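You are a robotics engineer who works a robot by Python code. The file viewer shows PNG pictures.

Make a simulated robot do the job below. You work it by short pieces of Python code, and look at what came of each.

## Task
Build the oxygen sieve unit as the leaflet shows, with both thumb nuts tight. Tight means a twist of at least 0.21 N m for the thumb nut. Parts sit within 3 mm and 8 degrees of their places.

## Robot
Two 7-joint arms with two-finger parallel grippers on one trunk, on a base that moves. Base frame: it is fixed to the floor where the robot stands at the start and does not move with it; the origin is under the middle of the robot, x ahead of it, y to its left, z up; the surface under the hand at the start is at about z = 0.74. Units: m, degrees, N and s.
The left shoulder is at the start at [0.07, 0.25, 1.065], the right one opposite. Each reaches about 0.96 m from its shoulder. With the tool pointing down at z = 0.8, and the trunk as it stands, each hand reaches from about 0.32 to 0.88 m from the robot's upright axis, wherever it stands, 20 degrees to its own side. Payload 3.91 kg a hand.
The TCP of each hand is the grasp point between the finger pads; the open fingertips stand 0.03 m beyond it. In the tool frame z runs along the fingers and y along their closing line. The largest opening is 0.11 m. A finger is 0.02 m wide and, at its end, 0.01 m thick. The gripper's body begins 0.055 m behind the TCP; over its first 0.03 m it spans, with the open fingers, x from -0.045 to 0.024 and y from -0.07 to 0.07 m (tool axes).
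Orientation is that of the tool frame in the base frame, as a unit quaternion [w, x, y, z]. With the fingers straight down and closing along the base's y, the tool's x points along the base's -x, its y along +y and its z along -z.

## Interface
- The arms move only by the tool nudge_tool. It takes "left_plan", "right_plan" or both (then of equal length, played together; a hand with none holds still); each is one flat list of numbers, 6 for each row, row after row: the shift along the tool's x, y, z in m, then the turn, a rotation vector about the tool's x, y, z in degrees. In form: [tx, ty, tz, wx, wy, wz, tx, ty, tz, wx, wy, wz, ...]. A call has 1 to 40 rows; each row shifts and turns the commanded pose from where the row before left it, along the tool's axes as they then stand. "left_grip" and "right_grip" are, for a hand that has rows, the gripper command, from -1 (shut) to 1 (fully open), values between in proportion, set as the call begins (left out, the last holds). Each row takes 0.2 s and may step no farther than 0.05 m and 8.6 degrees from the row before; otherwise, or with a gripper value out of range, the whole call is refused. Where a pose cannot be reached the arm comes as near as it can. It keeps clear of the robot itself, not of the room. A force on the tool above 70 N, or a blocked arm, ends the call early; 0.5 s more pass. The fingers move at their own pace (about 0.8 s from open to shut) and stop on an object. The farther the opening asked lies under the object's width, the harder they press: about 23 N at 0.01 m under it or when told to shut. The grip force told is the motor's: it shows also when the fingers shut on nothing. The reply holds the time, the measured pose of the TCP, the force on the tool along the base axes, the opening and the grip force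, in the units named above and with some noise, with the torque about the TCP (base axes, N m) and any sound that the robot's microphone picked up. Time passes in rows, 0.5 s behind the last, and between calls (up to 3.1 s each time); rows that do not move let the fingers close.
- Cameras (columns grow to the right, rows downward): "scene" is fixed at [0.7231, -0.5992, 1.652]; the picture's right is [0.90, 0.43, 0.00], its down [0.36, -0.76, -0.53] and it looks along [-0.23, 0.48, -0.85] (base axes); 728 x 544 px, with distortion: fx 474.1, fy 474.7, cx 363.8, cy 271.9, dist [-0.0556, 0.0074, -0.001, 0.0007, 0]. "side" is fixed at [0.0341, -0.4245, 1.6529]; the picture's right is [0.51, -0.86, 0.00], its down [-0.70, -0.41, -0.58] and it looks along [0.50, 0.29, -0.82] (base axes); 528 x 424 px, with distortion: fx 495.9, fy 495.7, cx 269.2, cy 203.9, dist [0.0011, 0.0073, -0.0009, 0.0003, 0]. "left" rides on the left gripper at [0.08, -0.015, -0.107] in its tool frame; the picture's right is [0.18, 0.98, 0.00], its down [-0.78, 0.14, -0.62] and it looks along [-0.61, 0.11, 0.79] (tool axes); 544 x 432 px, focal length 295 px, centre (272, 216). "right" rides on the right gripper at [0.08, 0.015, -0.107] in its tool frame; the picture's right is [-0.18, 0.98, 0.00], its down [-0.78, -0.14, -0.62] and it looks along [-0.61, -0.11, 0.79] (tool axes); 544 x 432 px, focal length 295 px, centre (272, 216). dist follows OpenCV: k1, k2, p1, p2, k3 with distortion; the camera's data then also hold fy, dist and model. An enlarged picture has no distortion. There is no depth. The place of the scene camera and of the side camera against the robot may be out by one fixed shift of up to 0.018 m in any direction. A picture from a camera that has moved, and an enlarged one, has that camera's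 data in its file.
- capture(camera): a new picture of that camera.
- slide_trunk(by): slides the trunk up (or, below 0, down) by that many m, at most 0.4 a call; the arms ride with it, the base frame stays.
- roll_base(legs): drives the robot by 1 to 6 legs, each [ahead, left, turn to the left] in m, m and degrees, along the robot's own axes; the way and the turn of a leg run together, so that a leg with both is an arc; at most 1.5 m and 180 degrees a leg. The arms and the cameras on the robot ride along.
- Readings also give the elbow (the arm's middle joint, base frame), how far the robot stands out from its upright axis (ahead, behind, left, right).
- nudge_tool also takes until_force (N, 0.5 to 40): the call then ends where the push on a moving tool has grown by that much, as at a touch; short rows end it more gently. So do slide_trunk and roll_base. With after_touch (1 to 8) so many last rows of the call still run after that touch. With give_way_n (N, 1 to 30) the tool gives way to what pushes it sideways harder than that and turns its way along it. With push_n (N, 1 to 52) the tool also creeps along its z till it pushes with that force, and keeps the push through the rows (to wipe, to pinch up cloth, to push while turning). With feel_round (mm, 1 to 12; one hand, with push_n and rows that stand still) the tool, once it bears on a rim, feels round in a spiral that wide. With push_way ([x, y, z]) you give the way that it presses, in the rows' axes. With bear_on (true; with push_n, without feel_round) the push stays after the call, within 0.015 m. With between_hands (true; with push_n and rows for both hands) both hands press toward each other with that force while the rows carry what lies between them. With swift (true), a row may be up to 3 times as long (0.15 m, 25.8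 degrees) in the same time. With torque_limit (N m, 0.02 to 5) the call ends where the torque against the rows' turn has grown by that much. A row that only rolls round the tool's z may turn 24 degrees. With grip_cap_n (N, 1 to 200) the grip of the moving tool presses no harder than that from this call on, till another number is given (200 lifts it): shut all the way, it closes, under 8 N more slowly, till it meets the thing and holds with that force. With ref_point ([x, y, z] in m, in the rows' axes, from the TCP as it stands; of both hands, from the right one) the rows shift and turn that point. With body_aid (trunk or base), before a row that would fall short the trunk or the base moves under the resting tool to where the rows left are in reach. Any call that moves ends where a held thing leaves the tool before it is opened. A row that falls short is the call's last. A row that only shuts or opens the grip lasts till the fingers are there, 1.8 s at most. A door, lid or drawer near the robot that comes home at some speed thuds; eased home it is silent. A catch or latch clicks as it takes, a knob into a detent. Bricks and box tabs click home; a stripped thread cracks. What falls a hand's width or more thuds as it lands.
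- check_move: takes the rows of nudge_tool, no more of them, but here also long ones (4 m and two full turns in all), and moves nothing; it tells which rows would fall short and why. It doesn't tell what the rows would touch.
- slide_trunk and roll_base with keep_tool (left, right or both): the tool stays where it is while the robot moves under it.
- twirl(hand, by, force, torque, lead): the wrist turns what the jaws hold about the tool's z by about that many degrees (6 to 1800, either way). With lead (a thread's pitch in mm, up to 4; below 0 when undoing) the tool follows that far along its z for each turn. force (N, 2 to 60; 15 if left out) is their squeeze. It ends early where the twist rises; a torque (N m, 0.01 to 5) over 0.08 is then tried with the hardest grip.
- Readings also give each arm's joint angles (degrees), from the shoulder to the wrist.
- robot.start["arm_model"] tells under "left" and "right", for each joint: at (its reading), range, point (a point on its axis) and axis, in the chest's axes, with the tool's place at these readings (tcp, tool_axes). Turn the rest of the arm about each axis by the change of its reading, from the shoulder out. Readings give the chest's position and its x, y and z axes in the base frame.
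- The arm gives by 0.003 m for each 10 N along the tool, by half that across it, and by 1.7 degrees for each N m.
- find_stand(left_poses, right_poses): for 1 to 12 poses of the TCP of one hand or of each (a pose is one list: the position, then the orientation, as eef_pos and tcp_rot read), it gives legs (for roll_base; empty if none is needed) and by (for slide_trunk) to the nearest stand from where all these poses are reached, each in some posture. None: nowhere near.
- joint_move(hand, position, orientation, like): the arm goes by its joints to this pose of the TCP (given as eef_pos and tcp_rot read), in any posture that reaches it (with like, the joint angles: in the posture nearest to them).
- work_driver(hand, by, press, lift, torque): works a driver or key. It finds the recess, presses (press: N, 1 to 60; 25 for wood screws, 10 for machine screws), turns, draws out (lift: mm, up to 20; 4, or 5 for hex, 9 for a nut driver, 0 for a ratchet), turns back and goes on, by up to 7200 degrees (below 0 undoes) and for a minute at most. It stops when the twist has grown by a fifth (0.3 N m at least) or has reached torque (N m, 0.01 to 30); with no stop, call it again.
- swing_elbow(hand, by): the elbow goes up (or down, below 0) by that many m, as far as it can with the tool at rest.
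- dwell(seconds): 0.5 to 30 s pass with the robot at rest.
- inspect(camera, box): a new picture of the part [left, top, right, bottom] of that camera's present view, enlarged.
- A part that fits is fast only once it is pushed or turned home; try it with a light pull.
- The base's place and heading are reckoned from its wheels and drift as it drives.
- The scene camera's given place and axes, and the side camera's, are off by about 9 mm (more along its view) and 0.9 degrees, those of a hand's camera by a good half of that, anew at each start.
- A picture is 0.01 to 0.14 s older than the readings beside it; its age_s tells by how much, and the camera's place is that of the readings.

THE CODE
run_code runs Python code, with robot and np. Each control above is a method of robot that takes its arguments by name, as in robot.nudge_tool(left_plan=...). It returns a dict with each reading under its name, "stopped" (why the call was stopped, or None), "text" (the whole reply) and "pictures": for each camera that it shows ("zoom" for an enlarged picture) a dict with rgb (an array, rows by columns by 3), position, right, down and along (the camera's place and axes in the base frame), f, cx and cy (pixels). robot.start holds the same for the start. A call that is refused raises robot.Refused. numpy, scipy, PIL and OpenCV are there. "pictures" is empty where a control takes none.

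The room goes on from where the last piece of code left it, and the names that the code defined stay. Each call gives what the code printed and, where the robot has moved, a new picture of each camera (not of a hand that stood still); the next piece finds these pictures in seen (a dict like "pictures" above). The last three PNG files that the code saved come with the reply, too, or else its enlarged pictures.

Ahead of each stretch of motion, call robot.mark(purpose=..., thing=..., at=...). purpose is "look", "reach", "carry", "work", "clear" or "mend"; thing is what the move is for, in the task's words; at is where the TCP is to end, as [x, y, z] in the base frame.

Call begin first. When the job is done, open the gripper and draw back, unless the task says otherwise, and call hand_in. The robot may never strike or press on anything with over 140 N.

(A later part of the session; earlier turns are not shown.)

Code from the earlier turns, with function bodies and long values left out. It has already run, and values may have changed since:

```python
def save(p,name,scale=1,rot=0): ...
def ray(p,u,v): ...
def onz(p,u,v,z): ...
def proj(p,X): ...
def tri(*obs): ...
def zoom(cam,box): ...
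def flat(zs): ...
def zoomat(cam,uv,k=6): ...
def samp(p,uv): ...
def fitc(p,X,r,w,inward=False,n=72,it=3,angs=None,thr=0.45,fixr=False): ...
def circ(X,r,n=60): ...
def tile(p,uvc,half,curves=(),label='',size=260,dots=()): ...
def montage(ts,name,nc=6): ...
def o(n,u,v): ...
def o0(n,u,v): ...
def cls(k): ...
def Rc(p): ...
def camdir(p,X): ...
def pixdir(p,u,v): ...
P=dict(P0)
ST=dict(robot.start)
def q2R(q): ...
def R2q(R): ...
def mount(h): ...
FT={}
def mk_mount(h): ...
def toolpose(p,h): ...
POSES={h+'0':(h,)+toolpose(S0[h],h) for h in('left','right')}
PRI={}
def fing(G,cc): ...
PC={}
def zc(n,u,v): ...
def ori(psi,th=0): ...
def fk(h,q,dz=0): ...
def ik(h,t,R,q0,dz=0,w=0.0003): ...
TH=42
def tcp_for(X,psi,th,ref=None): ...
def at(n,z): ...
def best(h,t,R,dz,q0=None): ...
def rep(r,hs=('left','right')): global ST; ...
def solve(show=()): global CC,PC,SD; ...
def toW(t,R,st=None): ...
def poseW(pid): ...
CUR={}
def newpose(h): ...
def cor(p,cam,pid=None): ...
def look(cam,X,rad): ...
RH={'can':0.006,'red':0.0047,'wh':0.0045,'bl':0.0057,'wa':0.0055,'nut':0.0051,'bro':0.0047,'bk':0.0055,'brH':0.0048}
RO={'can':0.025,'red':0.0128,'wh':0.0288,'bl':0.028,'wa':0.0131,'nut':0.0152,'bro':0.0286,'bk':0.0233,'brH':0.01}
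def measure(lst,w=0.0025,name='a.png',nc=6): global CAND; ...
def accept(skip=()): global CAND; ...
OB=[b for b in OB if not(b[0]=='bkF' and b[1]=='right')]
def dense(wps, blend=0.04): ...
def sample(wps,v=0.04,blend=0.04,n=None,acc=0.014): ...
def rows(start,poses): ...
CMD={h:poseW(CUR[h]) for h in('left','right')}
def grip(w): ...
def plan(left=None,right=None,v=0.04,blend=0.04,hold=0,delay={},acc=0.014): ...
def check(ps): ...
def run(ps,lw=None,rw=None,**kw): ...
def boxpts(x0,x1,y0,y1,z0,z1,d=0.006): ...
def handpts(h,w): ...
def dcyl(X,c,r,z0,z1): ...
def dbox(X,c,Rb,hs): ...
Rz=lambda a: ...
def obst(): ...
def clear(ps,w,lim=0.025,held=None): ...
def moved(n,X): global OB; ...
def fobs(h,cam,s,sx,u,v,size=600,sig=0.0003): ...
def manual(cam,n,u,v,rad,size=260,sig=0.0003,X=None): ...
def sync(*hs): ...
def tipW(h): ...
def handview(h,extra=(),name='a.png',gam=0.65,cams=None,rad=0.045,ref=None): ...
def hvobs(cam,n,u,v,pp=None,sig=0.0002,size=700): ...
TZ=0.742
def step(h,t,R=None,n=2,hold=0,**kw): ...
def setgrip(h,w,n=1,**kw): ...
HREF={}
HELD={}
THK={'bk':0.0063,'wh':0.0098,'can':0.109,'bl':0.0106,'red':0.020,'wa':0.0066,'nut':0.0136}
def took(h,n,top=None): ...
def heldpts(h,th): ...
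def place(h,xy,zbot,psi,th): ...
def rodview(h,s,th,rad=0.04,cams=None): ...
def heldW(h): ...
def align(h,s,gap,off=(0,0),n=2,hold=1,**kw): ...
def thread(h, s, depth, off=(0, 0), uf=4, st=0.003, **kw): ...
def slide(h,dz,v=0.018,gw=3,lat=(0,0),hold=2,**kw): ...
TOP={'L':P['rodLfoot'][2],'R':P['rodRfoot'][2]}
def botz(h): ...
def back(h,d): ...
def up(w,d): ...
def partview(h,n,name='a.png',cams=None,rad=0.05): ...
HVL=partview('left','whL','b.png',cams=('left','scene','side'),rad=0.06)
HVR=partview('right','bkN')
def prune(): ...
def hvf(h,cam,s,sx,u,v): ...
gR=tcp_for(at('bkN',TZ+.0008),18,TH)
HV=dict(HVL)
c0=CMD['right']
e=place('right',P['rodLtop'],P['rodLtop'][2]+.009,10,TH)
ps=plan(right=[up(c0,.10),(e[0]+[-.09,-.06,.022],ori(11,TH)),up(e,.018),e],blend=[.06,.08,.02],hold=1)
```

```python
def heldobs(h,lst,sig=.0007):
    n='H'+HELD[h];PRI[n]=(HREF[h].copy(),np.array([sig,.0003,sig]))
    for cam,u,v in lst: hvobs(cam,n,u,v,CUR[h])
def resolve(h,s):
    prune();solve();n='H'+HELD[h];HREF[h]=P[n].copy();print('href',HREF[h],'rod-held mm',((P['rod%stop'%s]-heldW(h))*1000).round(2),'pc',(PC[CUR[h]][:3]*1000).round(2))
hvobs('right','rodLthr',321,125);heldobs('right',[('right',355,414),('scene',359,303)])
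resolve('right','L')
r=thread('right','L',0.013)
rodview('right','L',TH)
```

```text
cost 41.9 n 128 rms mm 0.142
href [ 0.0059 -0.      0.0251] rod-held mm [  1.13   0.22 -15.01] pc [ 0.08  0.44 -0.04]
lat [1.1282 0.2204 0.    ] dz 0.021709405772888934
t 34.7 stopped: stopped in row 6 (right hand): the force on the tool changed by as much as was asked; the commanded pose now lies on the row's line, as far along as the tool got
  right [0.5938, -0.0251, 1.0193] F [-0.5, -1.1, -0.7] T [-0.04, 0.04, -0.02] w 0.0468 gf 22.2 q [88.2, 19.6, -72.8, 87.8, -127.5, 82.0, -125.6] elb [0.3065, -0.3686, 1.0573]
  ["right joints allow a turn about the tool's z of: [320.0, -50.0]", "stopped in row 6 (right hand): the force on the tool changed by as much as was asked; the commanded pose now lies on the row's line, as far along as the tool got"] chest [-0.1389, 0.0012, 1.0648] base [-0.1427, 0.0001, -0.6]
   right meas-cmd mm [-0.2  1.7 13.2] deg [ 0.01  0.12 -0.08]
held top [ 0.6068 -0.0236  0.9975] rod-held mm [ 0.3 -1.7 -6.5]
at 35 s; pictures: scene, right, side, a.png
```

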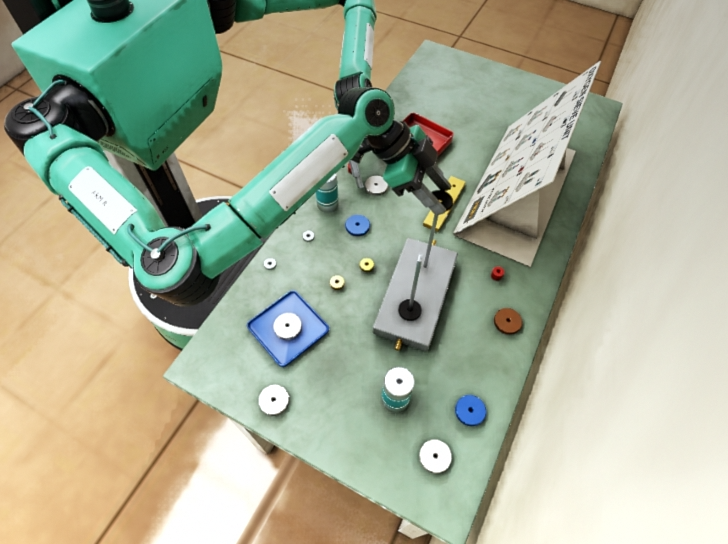

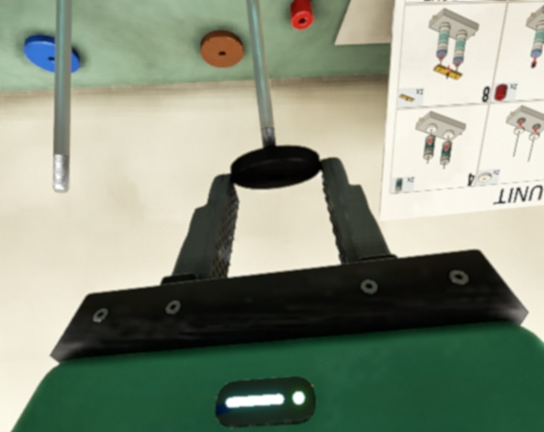

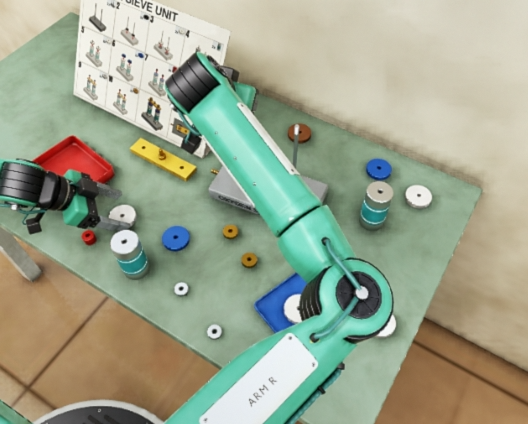

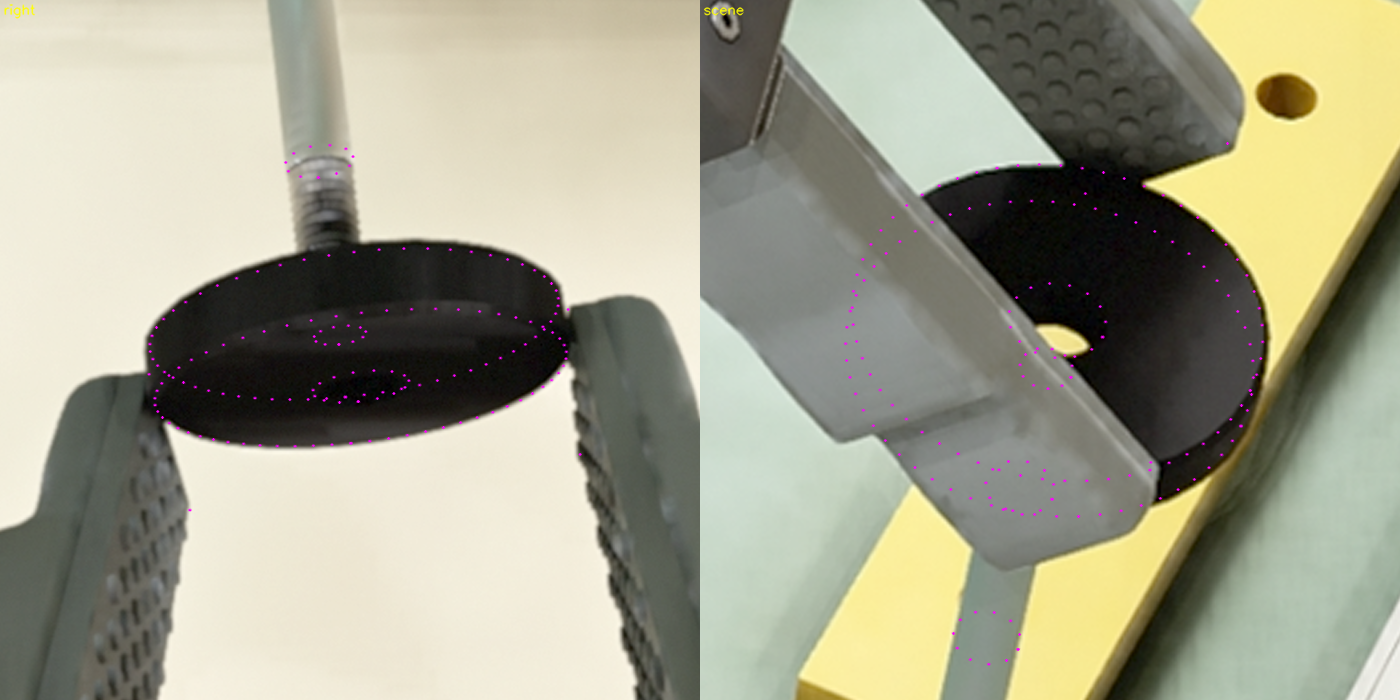

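```python
def thread(h,s,depth,off=(0,0),uf=4,st=0.0025,pre=0,**kw):
    sync(h);t,R=CMD[h];H=heldW(h);T=P['rod%stop'%s]
    lat=np.r_[T[:2]+off-H[:2],0];dz=H[2]-THK[cls(HELD[h])]-(T[2]-depth);n=int(np.ceil(dz/st))
    print('lat',lat*1000,'dz',dz)
    p=[(t+lat,R)]*pre+[(t+lat-[0,0,dz*(i+1)/n],R) for i in range(n)]
    return run({h:p+[p[-1]]*2},until_force=uf,**kw)
r=thread('right','L',0.013,off=(0,0.0001),pre=1)
rodview('right','L',TH)
```

```text
lat [ 0.2923 -1.5531  0.    ] dz 0.01315842404266132
t 36.7 stopped: None
  right [0.5951, -0.0284, 1.0058] F [-1.5, -0.3, 0.8] T [-0.03, 0.02, 0.04] w 0.0468 gf 22.8 q [87.1, 20.0, -73.4, 88.2, -128.3, 81.0, -125.2] elb [0.3072, -0.3721, 1.0511]
  ["right joints allow a turn about the tool's z of: [320.0, -50.0]"] chest [-0.139, 0.0012, 1.0649] base [-0.1427, 0.0001, -0.6]
   right meas-cmd mm [ 1.   0.3 -0.6] deg [-0.07  0.    0.08]
held top [ 0.6081 -0.0249  0.9838] rod-held mm [-1.  -0.4  7.3]
at 37 s; pictures: scene, right, side, a.png
```

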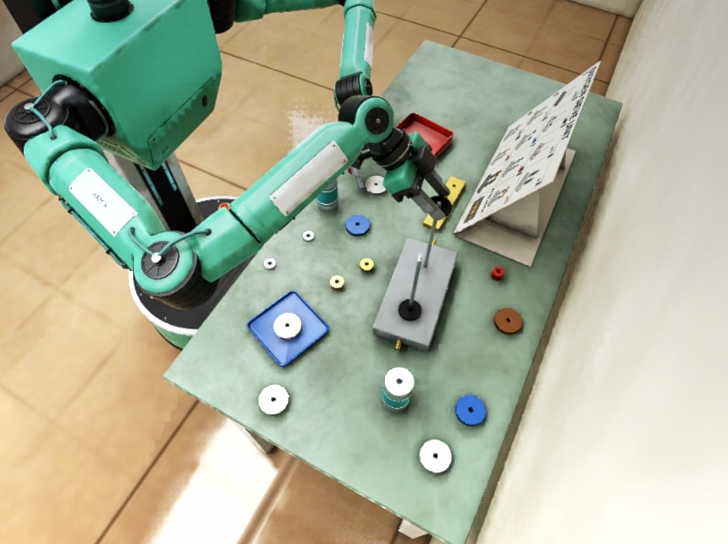

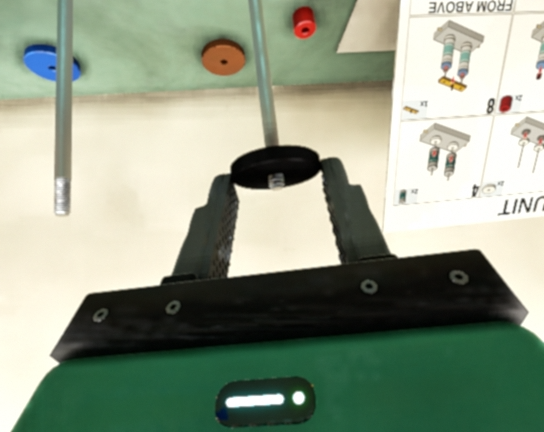

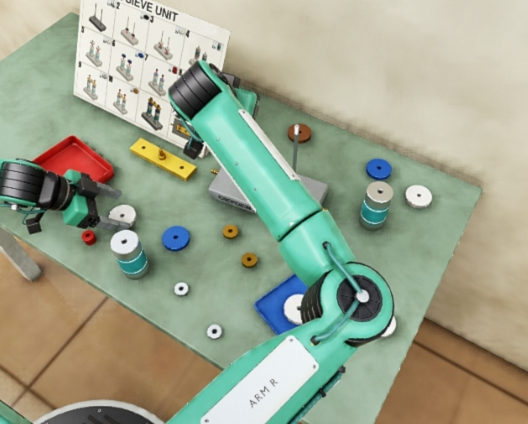

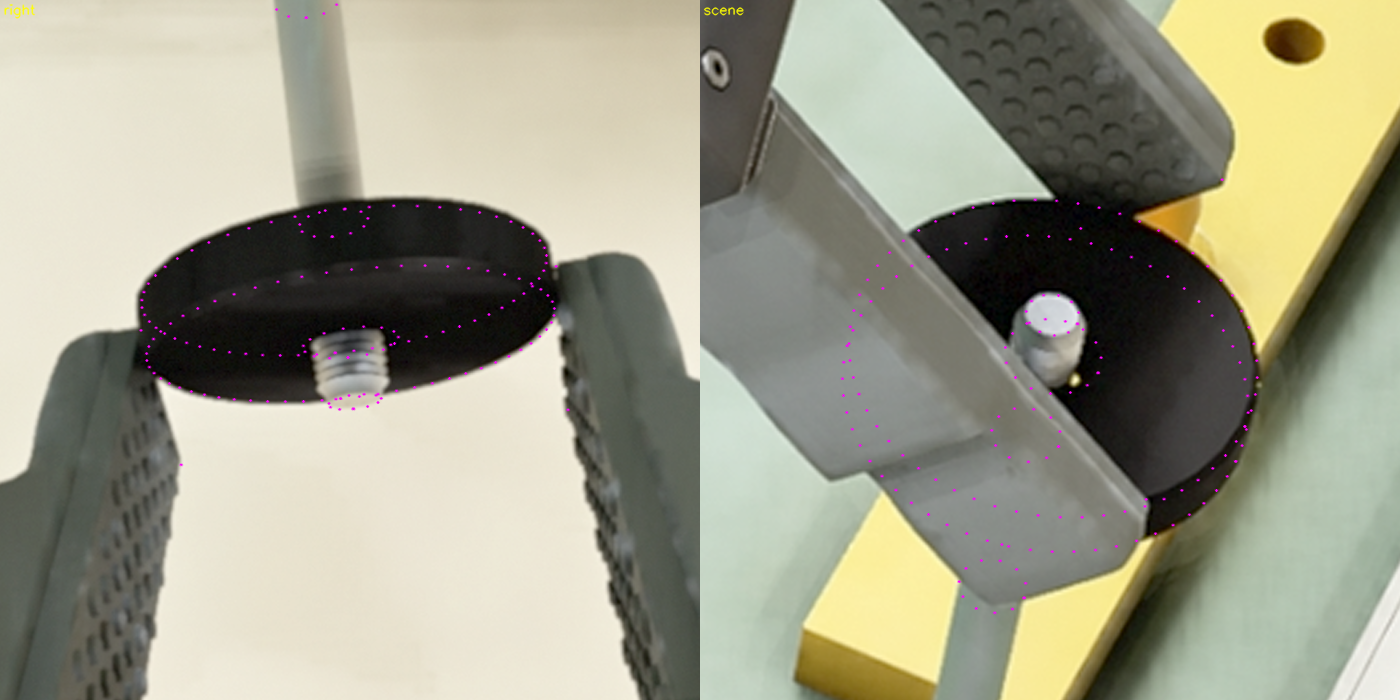

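```python
def seat(h,s,w,gap=0.0012,lat=(0,0),v=0.022):
    r=slide(h,botz(h)-TOP[s]-gap,lat=lat,v=v)
    g=botz(h)-TOP[s];print('gap',g,heldW(h)-P['rod%stop'%s])
    if abs(g)<0.003 and not r['stopped']:
        robot.mark(purpose='clear',thing=NAME[cls(HELD[h])],at=CMD[h][0].tolist())
        setgrip(h,w);TOP[s]+=THK[cls(HELD[h])]
    X=at('rod%stop'%s,TOP[s]);handview(h,[circ(X,RO[cls(HELD[h])])],rad=0.05)
NAME={'bk':'black ring','wh':'white disc','can':'canister','bl':'blue disc','red':'red spacer','wa':'washer','nut':'thumb nut'}
seat('right','L',0.066)
```

```text
clear right ['fing-rodL 19.3', 'fing-base 3.3', 'body-rodL 15.3']
t 39.9 stopped: None
  right [0.5958, -0.0278, 0.8053] F [-0.5, 0.3, -0.1] T [0.0, 0.01, 0.0] w 0.0463 gf 21.8 q [72.9, 20.9, -82.9, 86.7, -142.7, 66.8, -117.8] elb [0.2913, -0.3751, 0.9535]
  ["right joints allow a turn about the tool's z of: [310.0, -90.0]"] chest [-0.1389, 0.0013, 1.0649] base [-0.1427, 0.0001, -0.6]
   right meas-cmd mm [ 1.9  1.2 -0.5] deg [-0.07 -0.12  0.07]
gap 0.0012478469477865684 [ 0.002   0.0013 -0.2066]
t 40.5 stopped: None
  right [0.5938, -0.028, 0.8062] F [-1.0, 0.4, -0.1] T [0.01, 0.03, 0.0] w 0.0655 gf 0.1 q [73.0, 21.0, -83.0, 86.9, -142.6, 66.9, -117.7] elb [0.2869, -0.3769, 0.9555]
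  ["right joints allow a turn about the tool's z of: [310.0, -90.0]"] chest [-0.1389, 0.0013, 1.0649] base [-0.1427, 0.0001, -0.6]
   right meas-cmd mm [ 0.4  0.6 -0.3] deg [-0.12 -0.07  0.13]
at 41 s; pictures: scene, right, side, a.png
```

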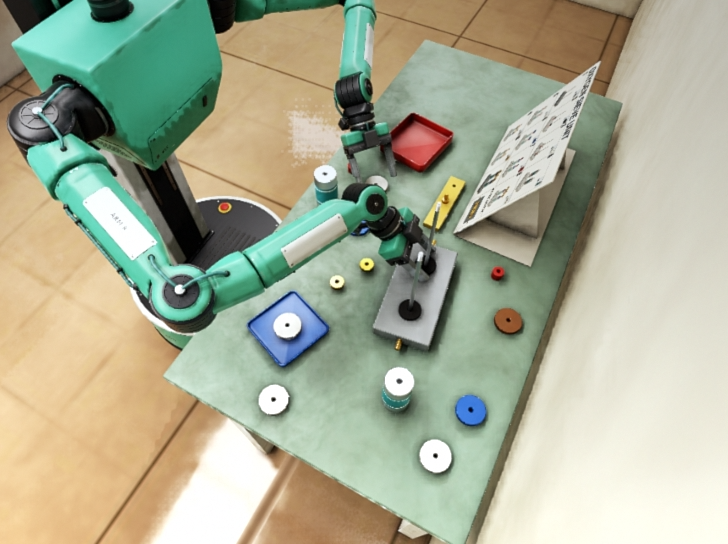

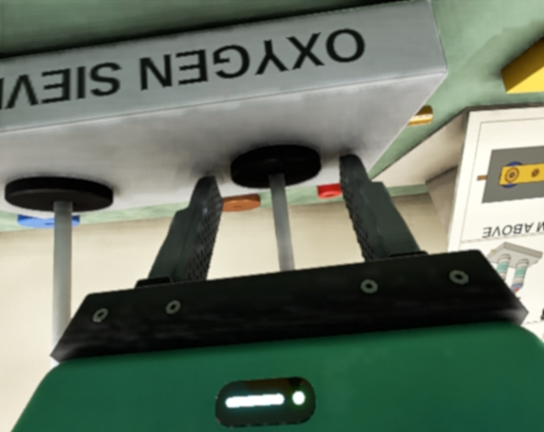

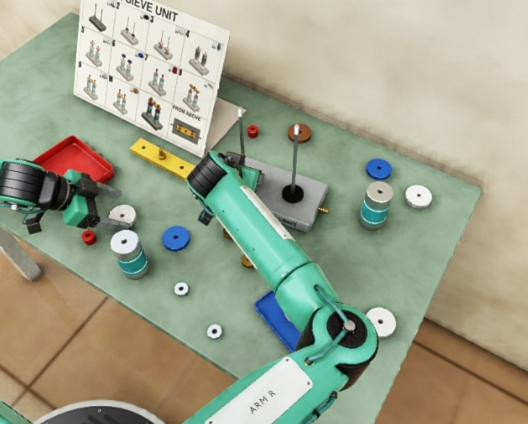

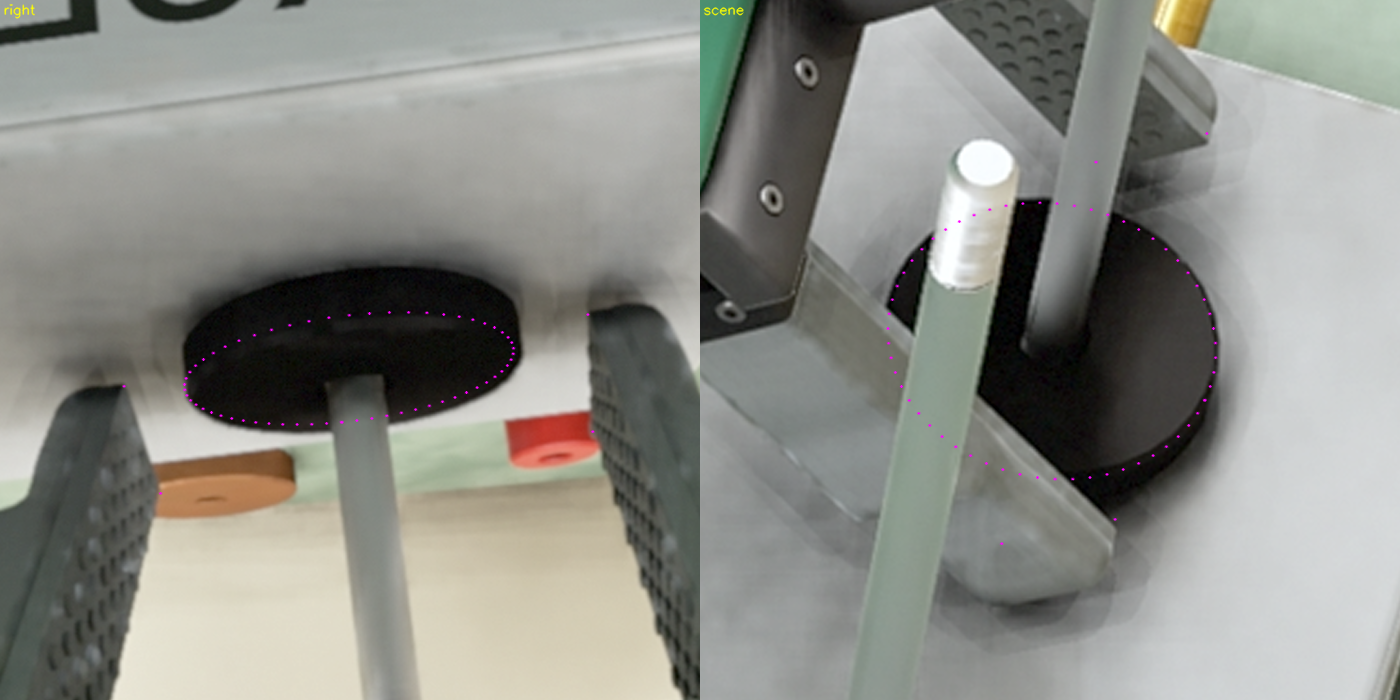

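```python
TZ=0.7417
measure([('side','whL'),('side','whN'),('scene','whN')],nc=3);CAND=[]
sync('left')
gR=tcp_for(at('whN',TZ+.001),10,TH);gL=tcp_for(at('whL',TZ+.0012),-40,TH)
ps=plan(right=[back('right',.08),(gR[0]+[0,.04,.075],ori(10,TH)),up(gR,.04),up(gR,.018)],left=[gL],blend=0.04)
ps['left']=plan(left=[gL],v=0.008,acc=0.004)['left'];ps['left']+=[ps['left'][-1]]*(len(ps['right'])-len(ps['left']))
clear(ps,{'right':.08,'left':.08})
robot.mark(purpose='reach',thing='white discs',at=gL[0].tolist())
r=run(ps,rw=0.08)
print(tipW('left'),tipW('right'))
HVR=partview('right','whN','b.png')
HVL=partview('left','whL','a.png',cams=('left','scene'),rad=0.055)
```

```text
0 side whL d [ 0.08 -0.12] rh 4.58 0.06 ro 28.76 0.15 o-h [0.23 0.02]
1 side whN d [-0.12 -0.15] rh 4.63 0.10 ro 28.57 0.14 o-h [ 0.23 -0.48]
2 scene whN d [-0.5  -0.29] rh 5.06 0.15 ro 28.52 0.14 o-h [ 0.21 -0.17]
clear left ['fing-table 0.2', 'fing-whL 9.7']
clear right ['fing-table 18.0', 'fing-whN 12.9', 'fing-stackL 9.9', 'fing-base 3.3', 'fing-bluetray 18.7', 'body-rodL 15.3']
t 44.8 stopped: None
  left [0.3909, 0.1716, 0.7715] F [0.5, 1.5, 0.2] T [-0.01, -0.03, 0.02] w 0.0801 gf 0.1 q [68.0, 59.3, -90.7, 124.8, -137.0, 44.9, -139.6] elb [0.1326, 0.5822, 0.9814]
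  right [0.4432, -0.4211, 0.7879] F [-0.3, 0.0, -0.6] T [-0.01, 0.01, -0.01] w 0.0797 gf 0.1 q [63.2, 78.4, -81.2, 113.9, -129.6, 40.4, -138.6] elb [0.0129, -0.6387, 1.0233]
  ["left joints allow a turn about the tool's z of: [80.0, -360.0]", "right joints allow a turn about the tool's z of: [320.0, -30.0]"] chest [-0.1406, -0.0003, 1.0648] base [-0.1427, 0.0001, -0.6]
   left meas-cmd mm [-1.8  1.   0.3] deg [-0.02 -0.    0.13]
   right meas-cmd mm [ 2.   0.4 -0.8] deg [ 0.   -0.15  0.07]
[0.4007 0.1651 0.7432] [ 0.4559 -0.4179  0.7599]
at 45 s; pictures: scene, right, left, side, b.png, a.png
```

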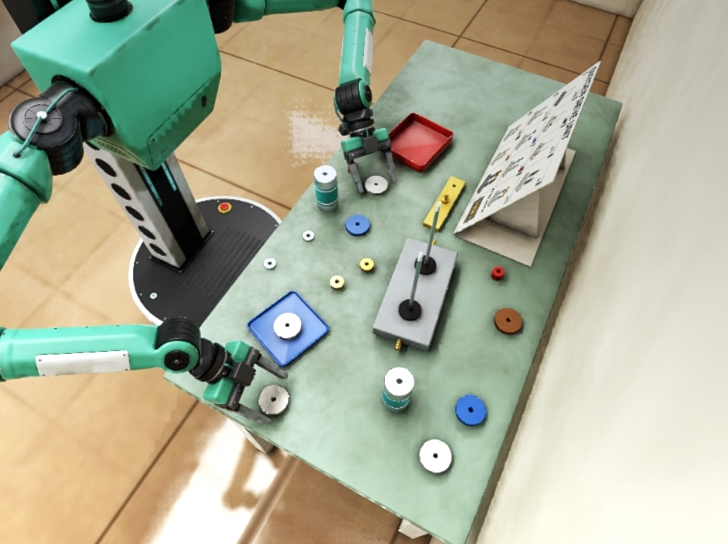

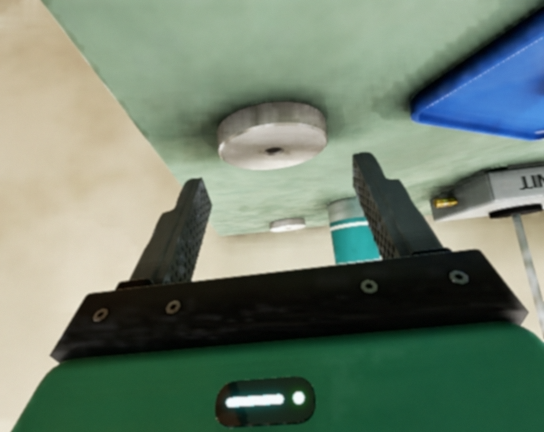

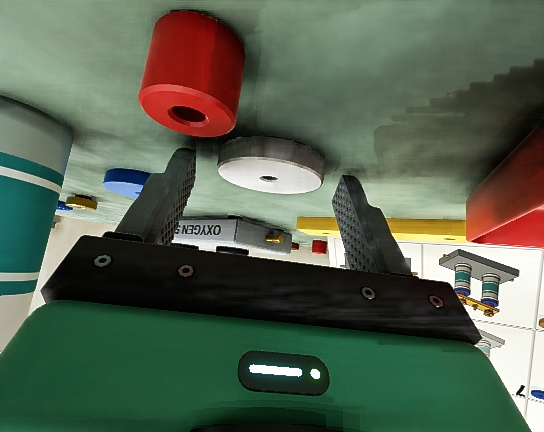

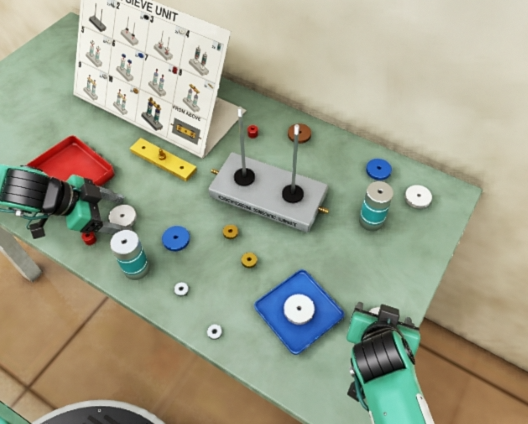

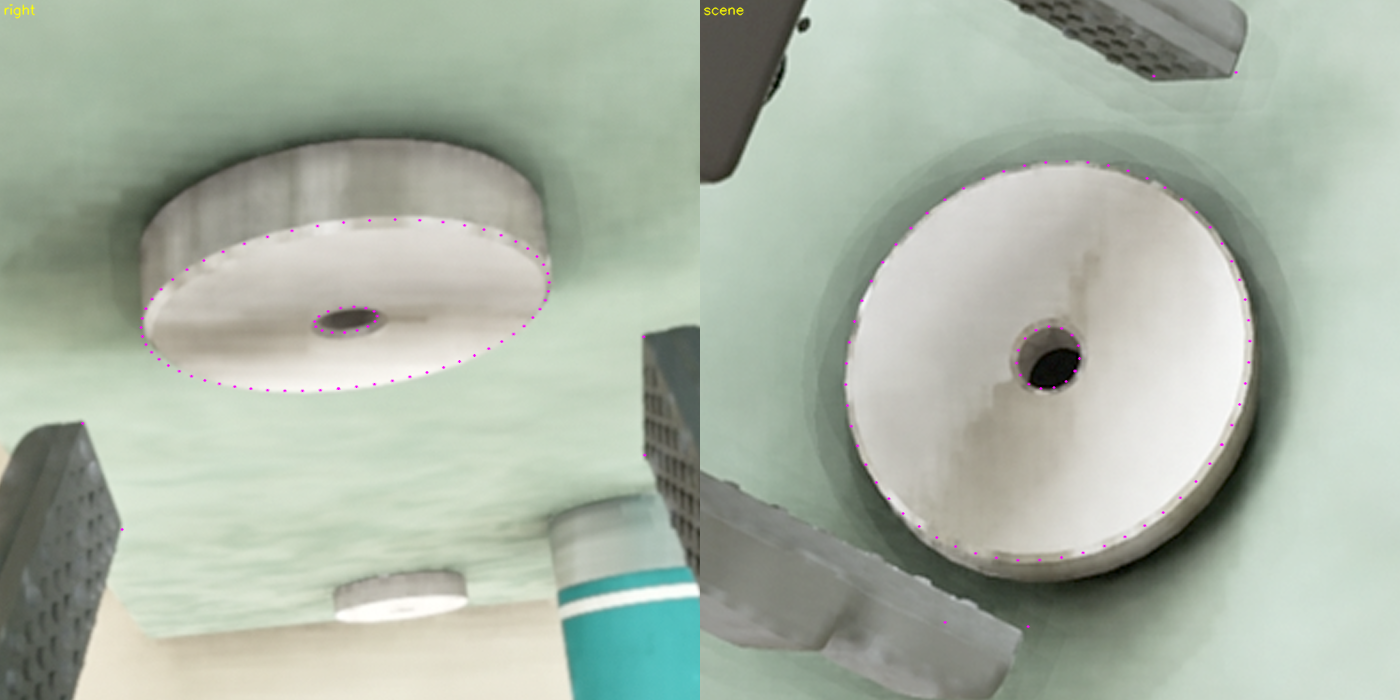

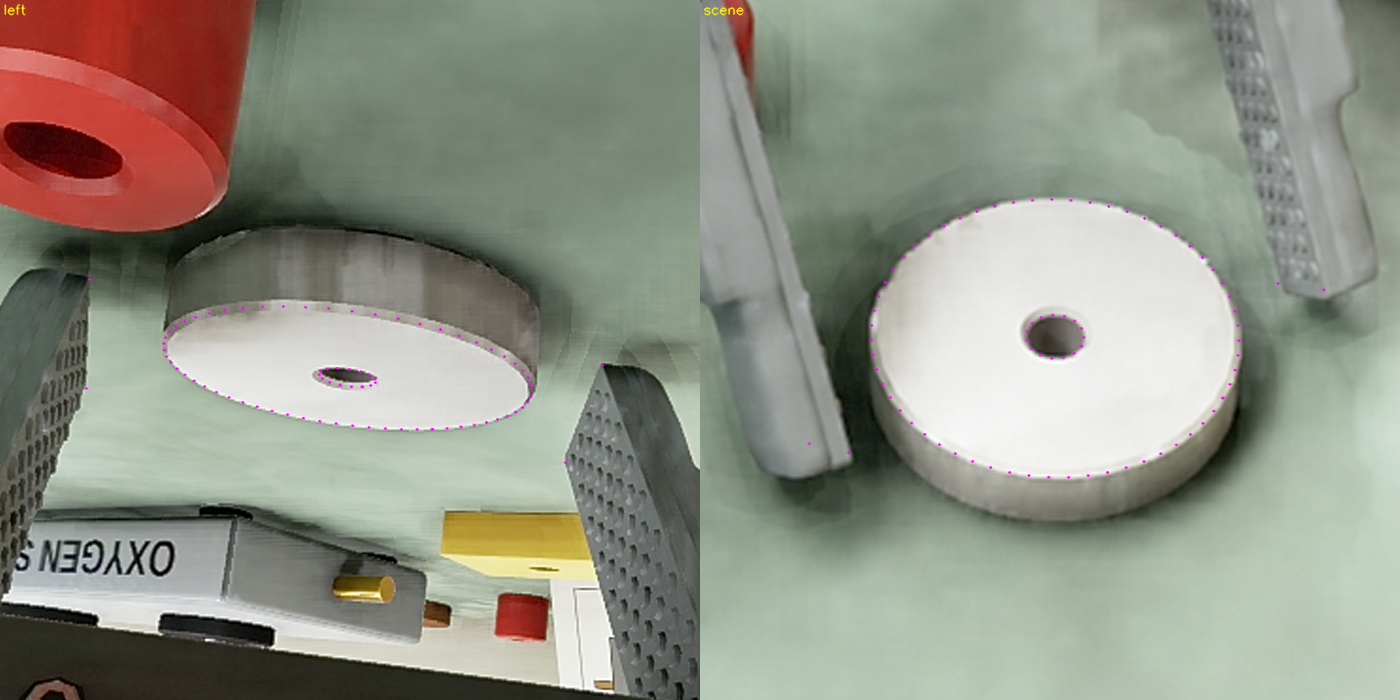

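```python
HV=dict(HVL);hvobs('left','whL',347,376)
for a in[('scene',-1,-1,152,460),('scene',1,-1,625,298),('scene',1,1,582,292)]:hvf('left',*a)
HV=dict(HVR);hvobs('right','whN',348,320)
for a in[('scene',-1,-1,323,634),('scene',1,-1,531,77),('scene',1,1,452,81)]:hvf('right',*a)
prune();solve();print(tipW('left'),tipW('right'))
sync('right','left')
ps=plan(right=[gR],left=[],v=0.012,acc=0.006,hold=1)
robot.mark(purpose='reach',thing='white discs',at=gR[0].tolist())
r=run(ps,lw=0.0);print(tipW('left'),tipW('right'))
HVR=partview('right','whN','b.png')
HVL=partview('left','whL','a.png',cams=('left','scene'),rad=0.05)
```

```text
cost 46.1 n 136 rms mm 0.145
[0.4013 0.1647 0.7431] [ 0.4555 -0.4186  0.76  ]
t 46.1 stopped: None
  left [0.3928, 0.1717, 0.7722] F [-0.6, -0.1, 0.4] T [-0.01, 0.03, -0.03] w 0.057 gf 22.9 q [68.1, 59.3, -90.7, 124.6, -136.6, 44.9, -139.8] elb [0.1326, 0.5822, 0.9814]
  right [0.4425, -0.4207, 0.7709] F [-0.2, -0.5, 0.4] T [-0.02, 0.02, 0.0] w 0.0797 gf 0.1 q [61.5, 77.8, -81.7, 113.1, -132.0, 38.8, -137.0] elb [0.0167, -0.6351, 1.0182]
  ["left joints allow a turn about the tool's z of: [80.0, -360.0]", "right joints allow a turn about the tool's z of: [320.0, -40.0]"] chest [-0.1407, -0.0003, 1.0648] base [-0.1427, 0.0001, -0.6]
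   left meas-cmd mm [1.  1.1 0.6] deg [ 0.12  0.01 -0.05]
   right meas-cmd mm [ 0.  -0.9  1.4] deg [-0.09 -0.14  0.17]
[0.4023 0.1658 0.7436] [ 0.454  -0.4192  0.7441]
at 46 s; pictures: scene, right, left, side, b.png, a.png
```

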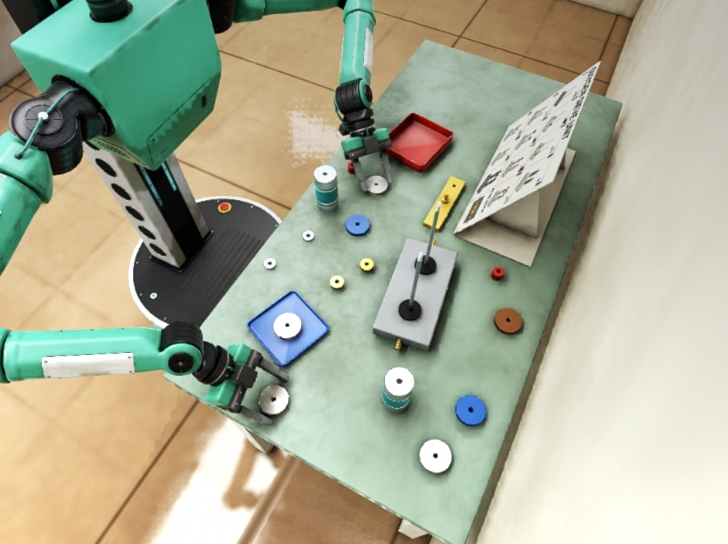

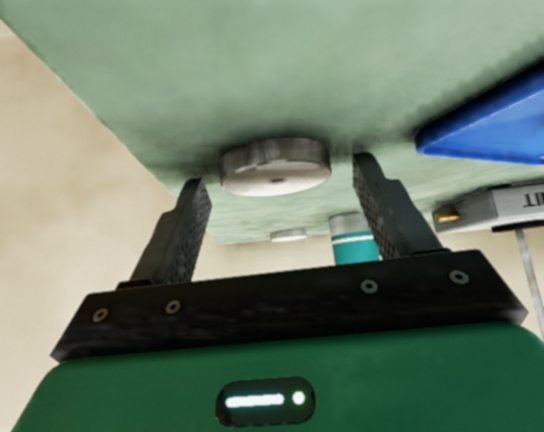

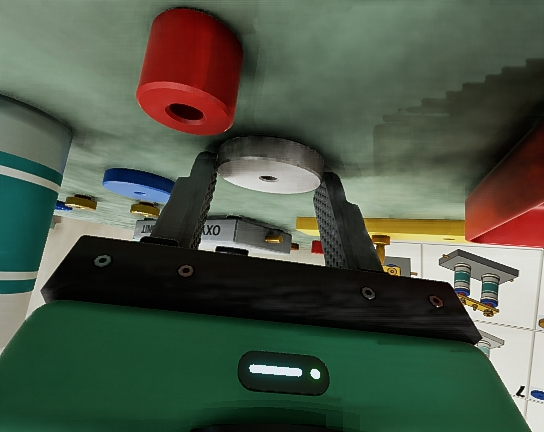

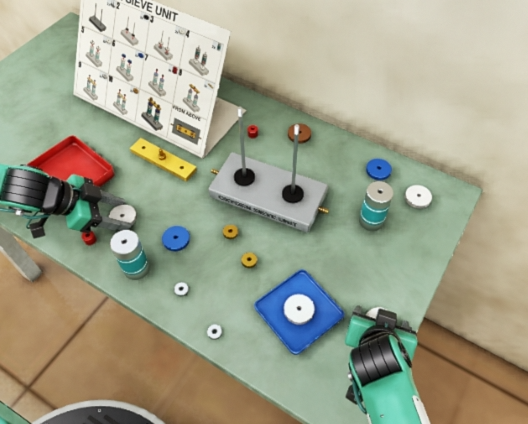

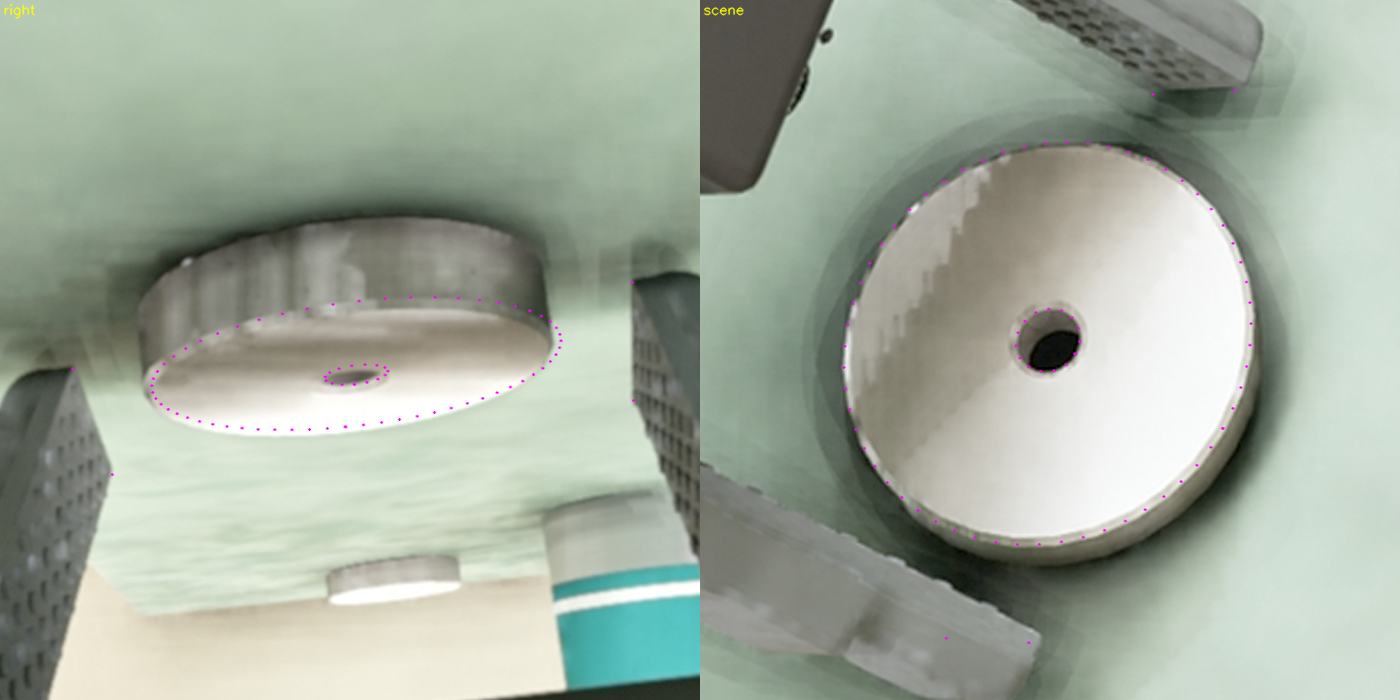

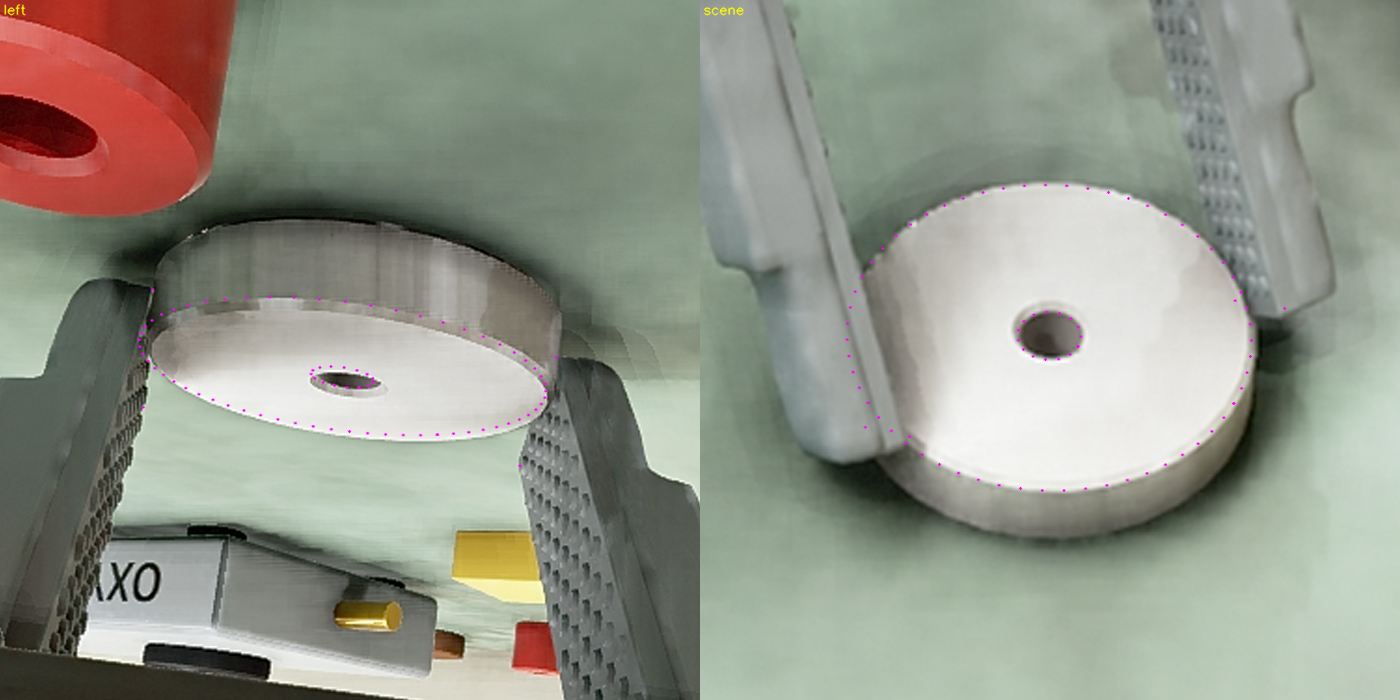

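```python
HV=dict(HVL);hvobs('left','whL',349,381)
for a in[('scene',-1,-1,202,447),('scene',1,-1,583,316)]:hvf('left',*a)
prune();solve();print(tipW('left'))
took('left','whL');sync('left')
c0=CMD['left'];e=place('left',P['rodLtop'],P['rodLtop'][2]+.009,-25,TH)
ps=plan(left=[up(c0,.12),(e[0]+[-.08,.06,.022],ori(-28,TH)),up(e,.018),e],right=[],blend=[.06,.08,.02],hold=1);clear({'left':ps['left']},.057,held=heldpts('left',TH));check(ps)
robot.mark(purpose='carry',thing='white disc',at=place('left',P['rodLtop'],TOP['L'],-25,TH)[0].tolist())
r=run(ps,rw=0.0)
HVR=partview('right','whN','b.png')
rodview('left','L',TH,rad=0.045)
```

```text
cost 48.6 n 139 rms mm 0.147
[0.4019 0.1651 0.7432]
held top in tool [0.0035 0.     0.0233]
clear left ['fing-table 0.4', 'held-table -0.1']
rows [17, 17] every row is in reach
t 50.3 stopped: None
  left [0.5906, -0.0211, 1.0291] F [0.2, 0.5, -0.5] T [0.04, 0.0, -0.01] w 0.057 gf 22.4 q [95.5, 19.3, -81.6, 85.1, -114.5, 68.9, -135.7] elb [0.3112, 0.3637, 1.1016]
  right [0.4429, -0.4209, 0.7708] F [0.4, 0.7, 0.2] T [-0.01, -0.02, -0.01] w 0.0564 gf 23.3 q [64.4, 77.9, -84.7, 113.3, -131.7, 38.7, -136.6] elb [0.0202, -0.6403, 1.0206]
  ["left joints allow a turn about the tool's z of: [40.0, -340.0]", "right joints allow a turn about the tool's z of: [320.0, -40.0]"] chest [-0.1396, -0.0008, 1.0619] base [-0.1427, 0.0001, -0.6]
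   left meas-cmd mm [-3.3 -1.8  0.1] deg [ 0.02 -0.28 -0.27]
   right meas-cmd mm [1.3 0.1 1.1] deg [0.02 0.06 0.16]
held top [ 0.6038 -0.0271  1.01  ] rod-held mm [  3.2   1.9 -18.9]
at 50 s; pictures: scene, right, left, side, b.png, a.png
```

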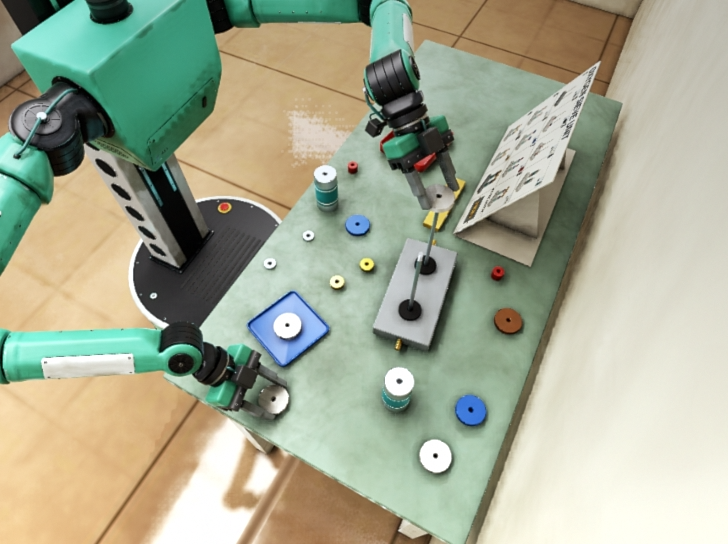

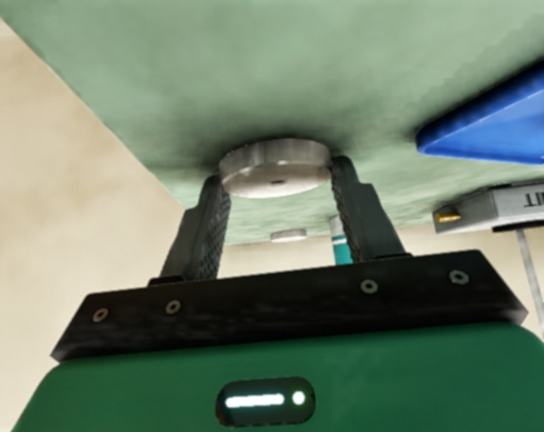

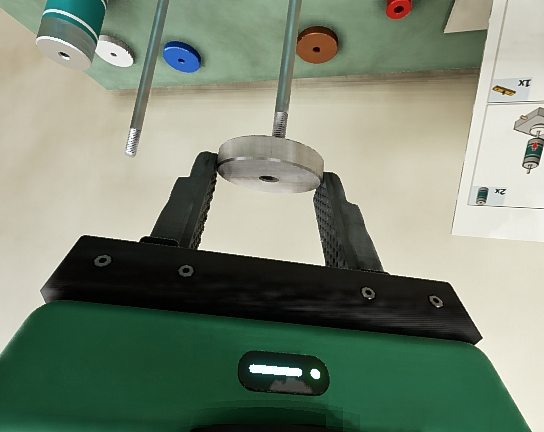

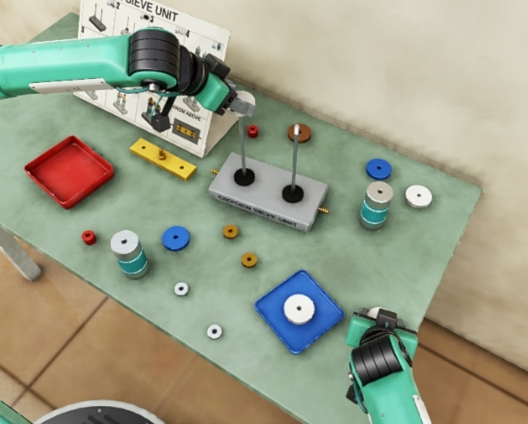

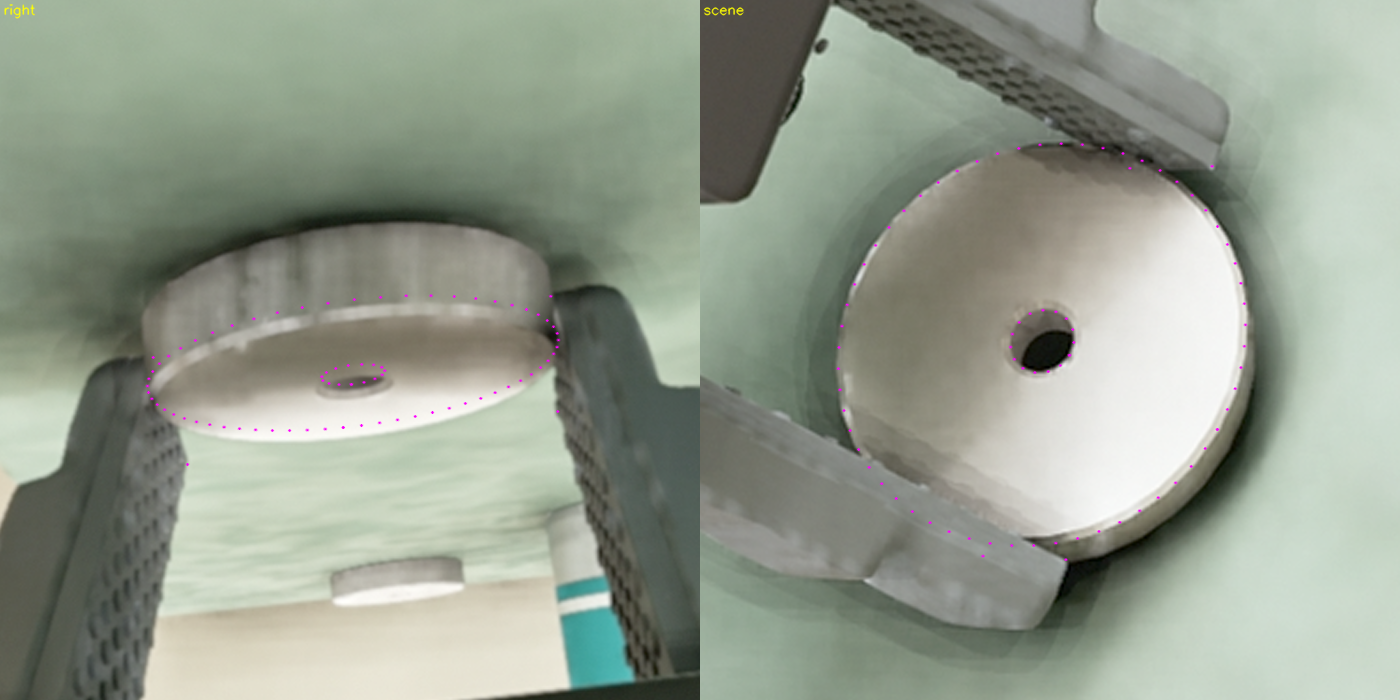

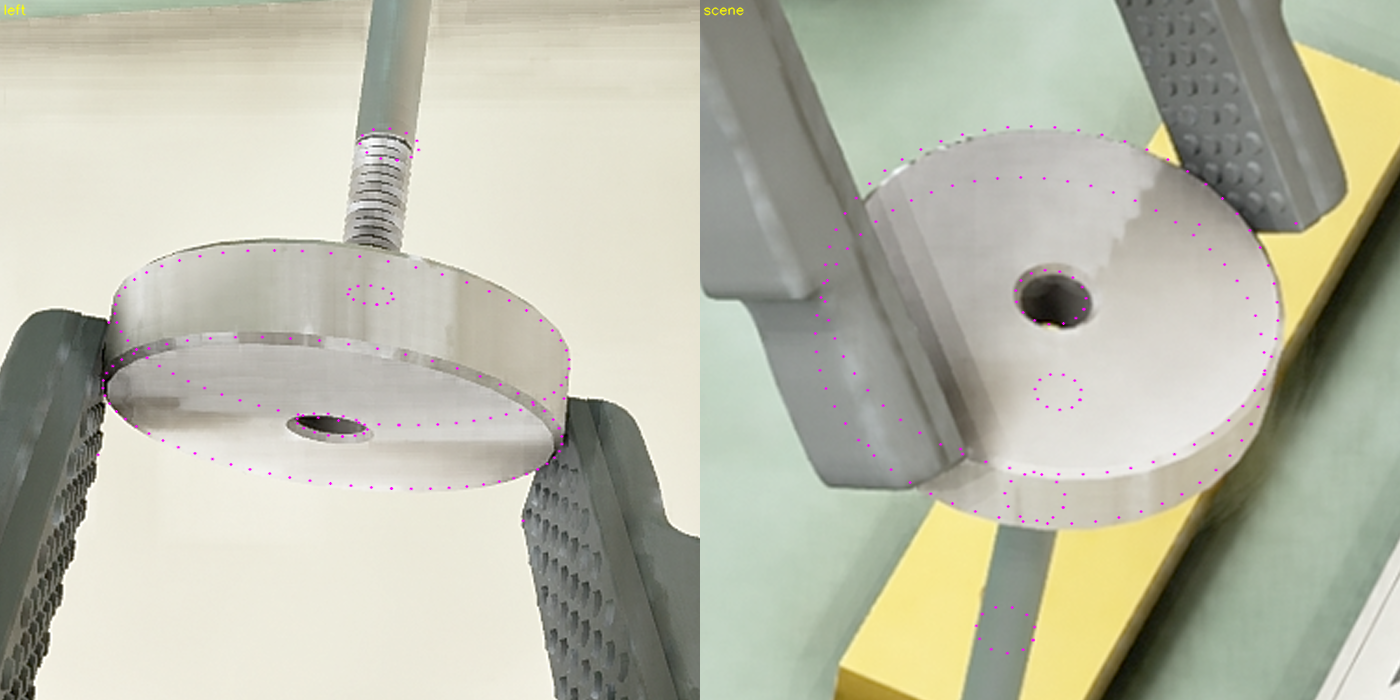

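```python
hvobs('left','rodLthr',386,142);heldobs('left',[('left',331,426),('scene',354,301)])
HV=dict(HVR);hvobs('right','whN',355,382)
for a in[('scene',-1,-1,368,563),('scene',1,-1,514,168)]:hvf('right',*a)
resolve('left','L');took('right','whN')
r=align('left','L',0.003)
rodview('left','L',TH,rad=0.045)
```

```text
cost 51.6 n 145 rms mm 0.142
href [ 0.0032 -0.0001  0.0235] rod-held mm [  2.48   2.03 -18.83] pc [ 0.37  0.01 -0.02]
held top in tool [0.0048 0.     0.0216]
shift mm [ 2.5  2.  -6. ]
t 51.1 stopped: None
  left [0.5958, -0.0187, 1.0223] F [-1.2, -0.5, -0.4] T [-0.03, 0.0, -0.01] w 0.057 gf 23.2 q [95.0, 19.4, -81.9, 84.7, -114.7, 68.2, -136.1] elb [0.3104, 0.3618, 1.103]
  ["left joints allow a turn about the tool's z of: [40.0, -340.0]"] chest [-0.1395, -0.0007, 1.0619] base [-0.1427, 0.0001, -0.6]
   left meas-cmd mm [ 0.4  2.1 -0.3] deg [-0.02 -0.   -0.05]
held top [ 0.6074 -0.0232  1.0037] rod-held mm [ -0.4  -2.  -12.5]
at 51 s; pictures: scene, left, side, a.png
```

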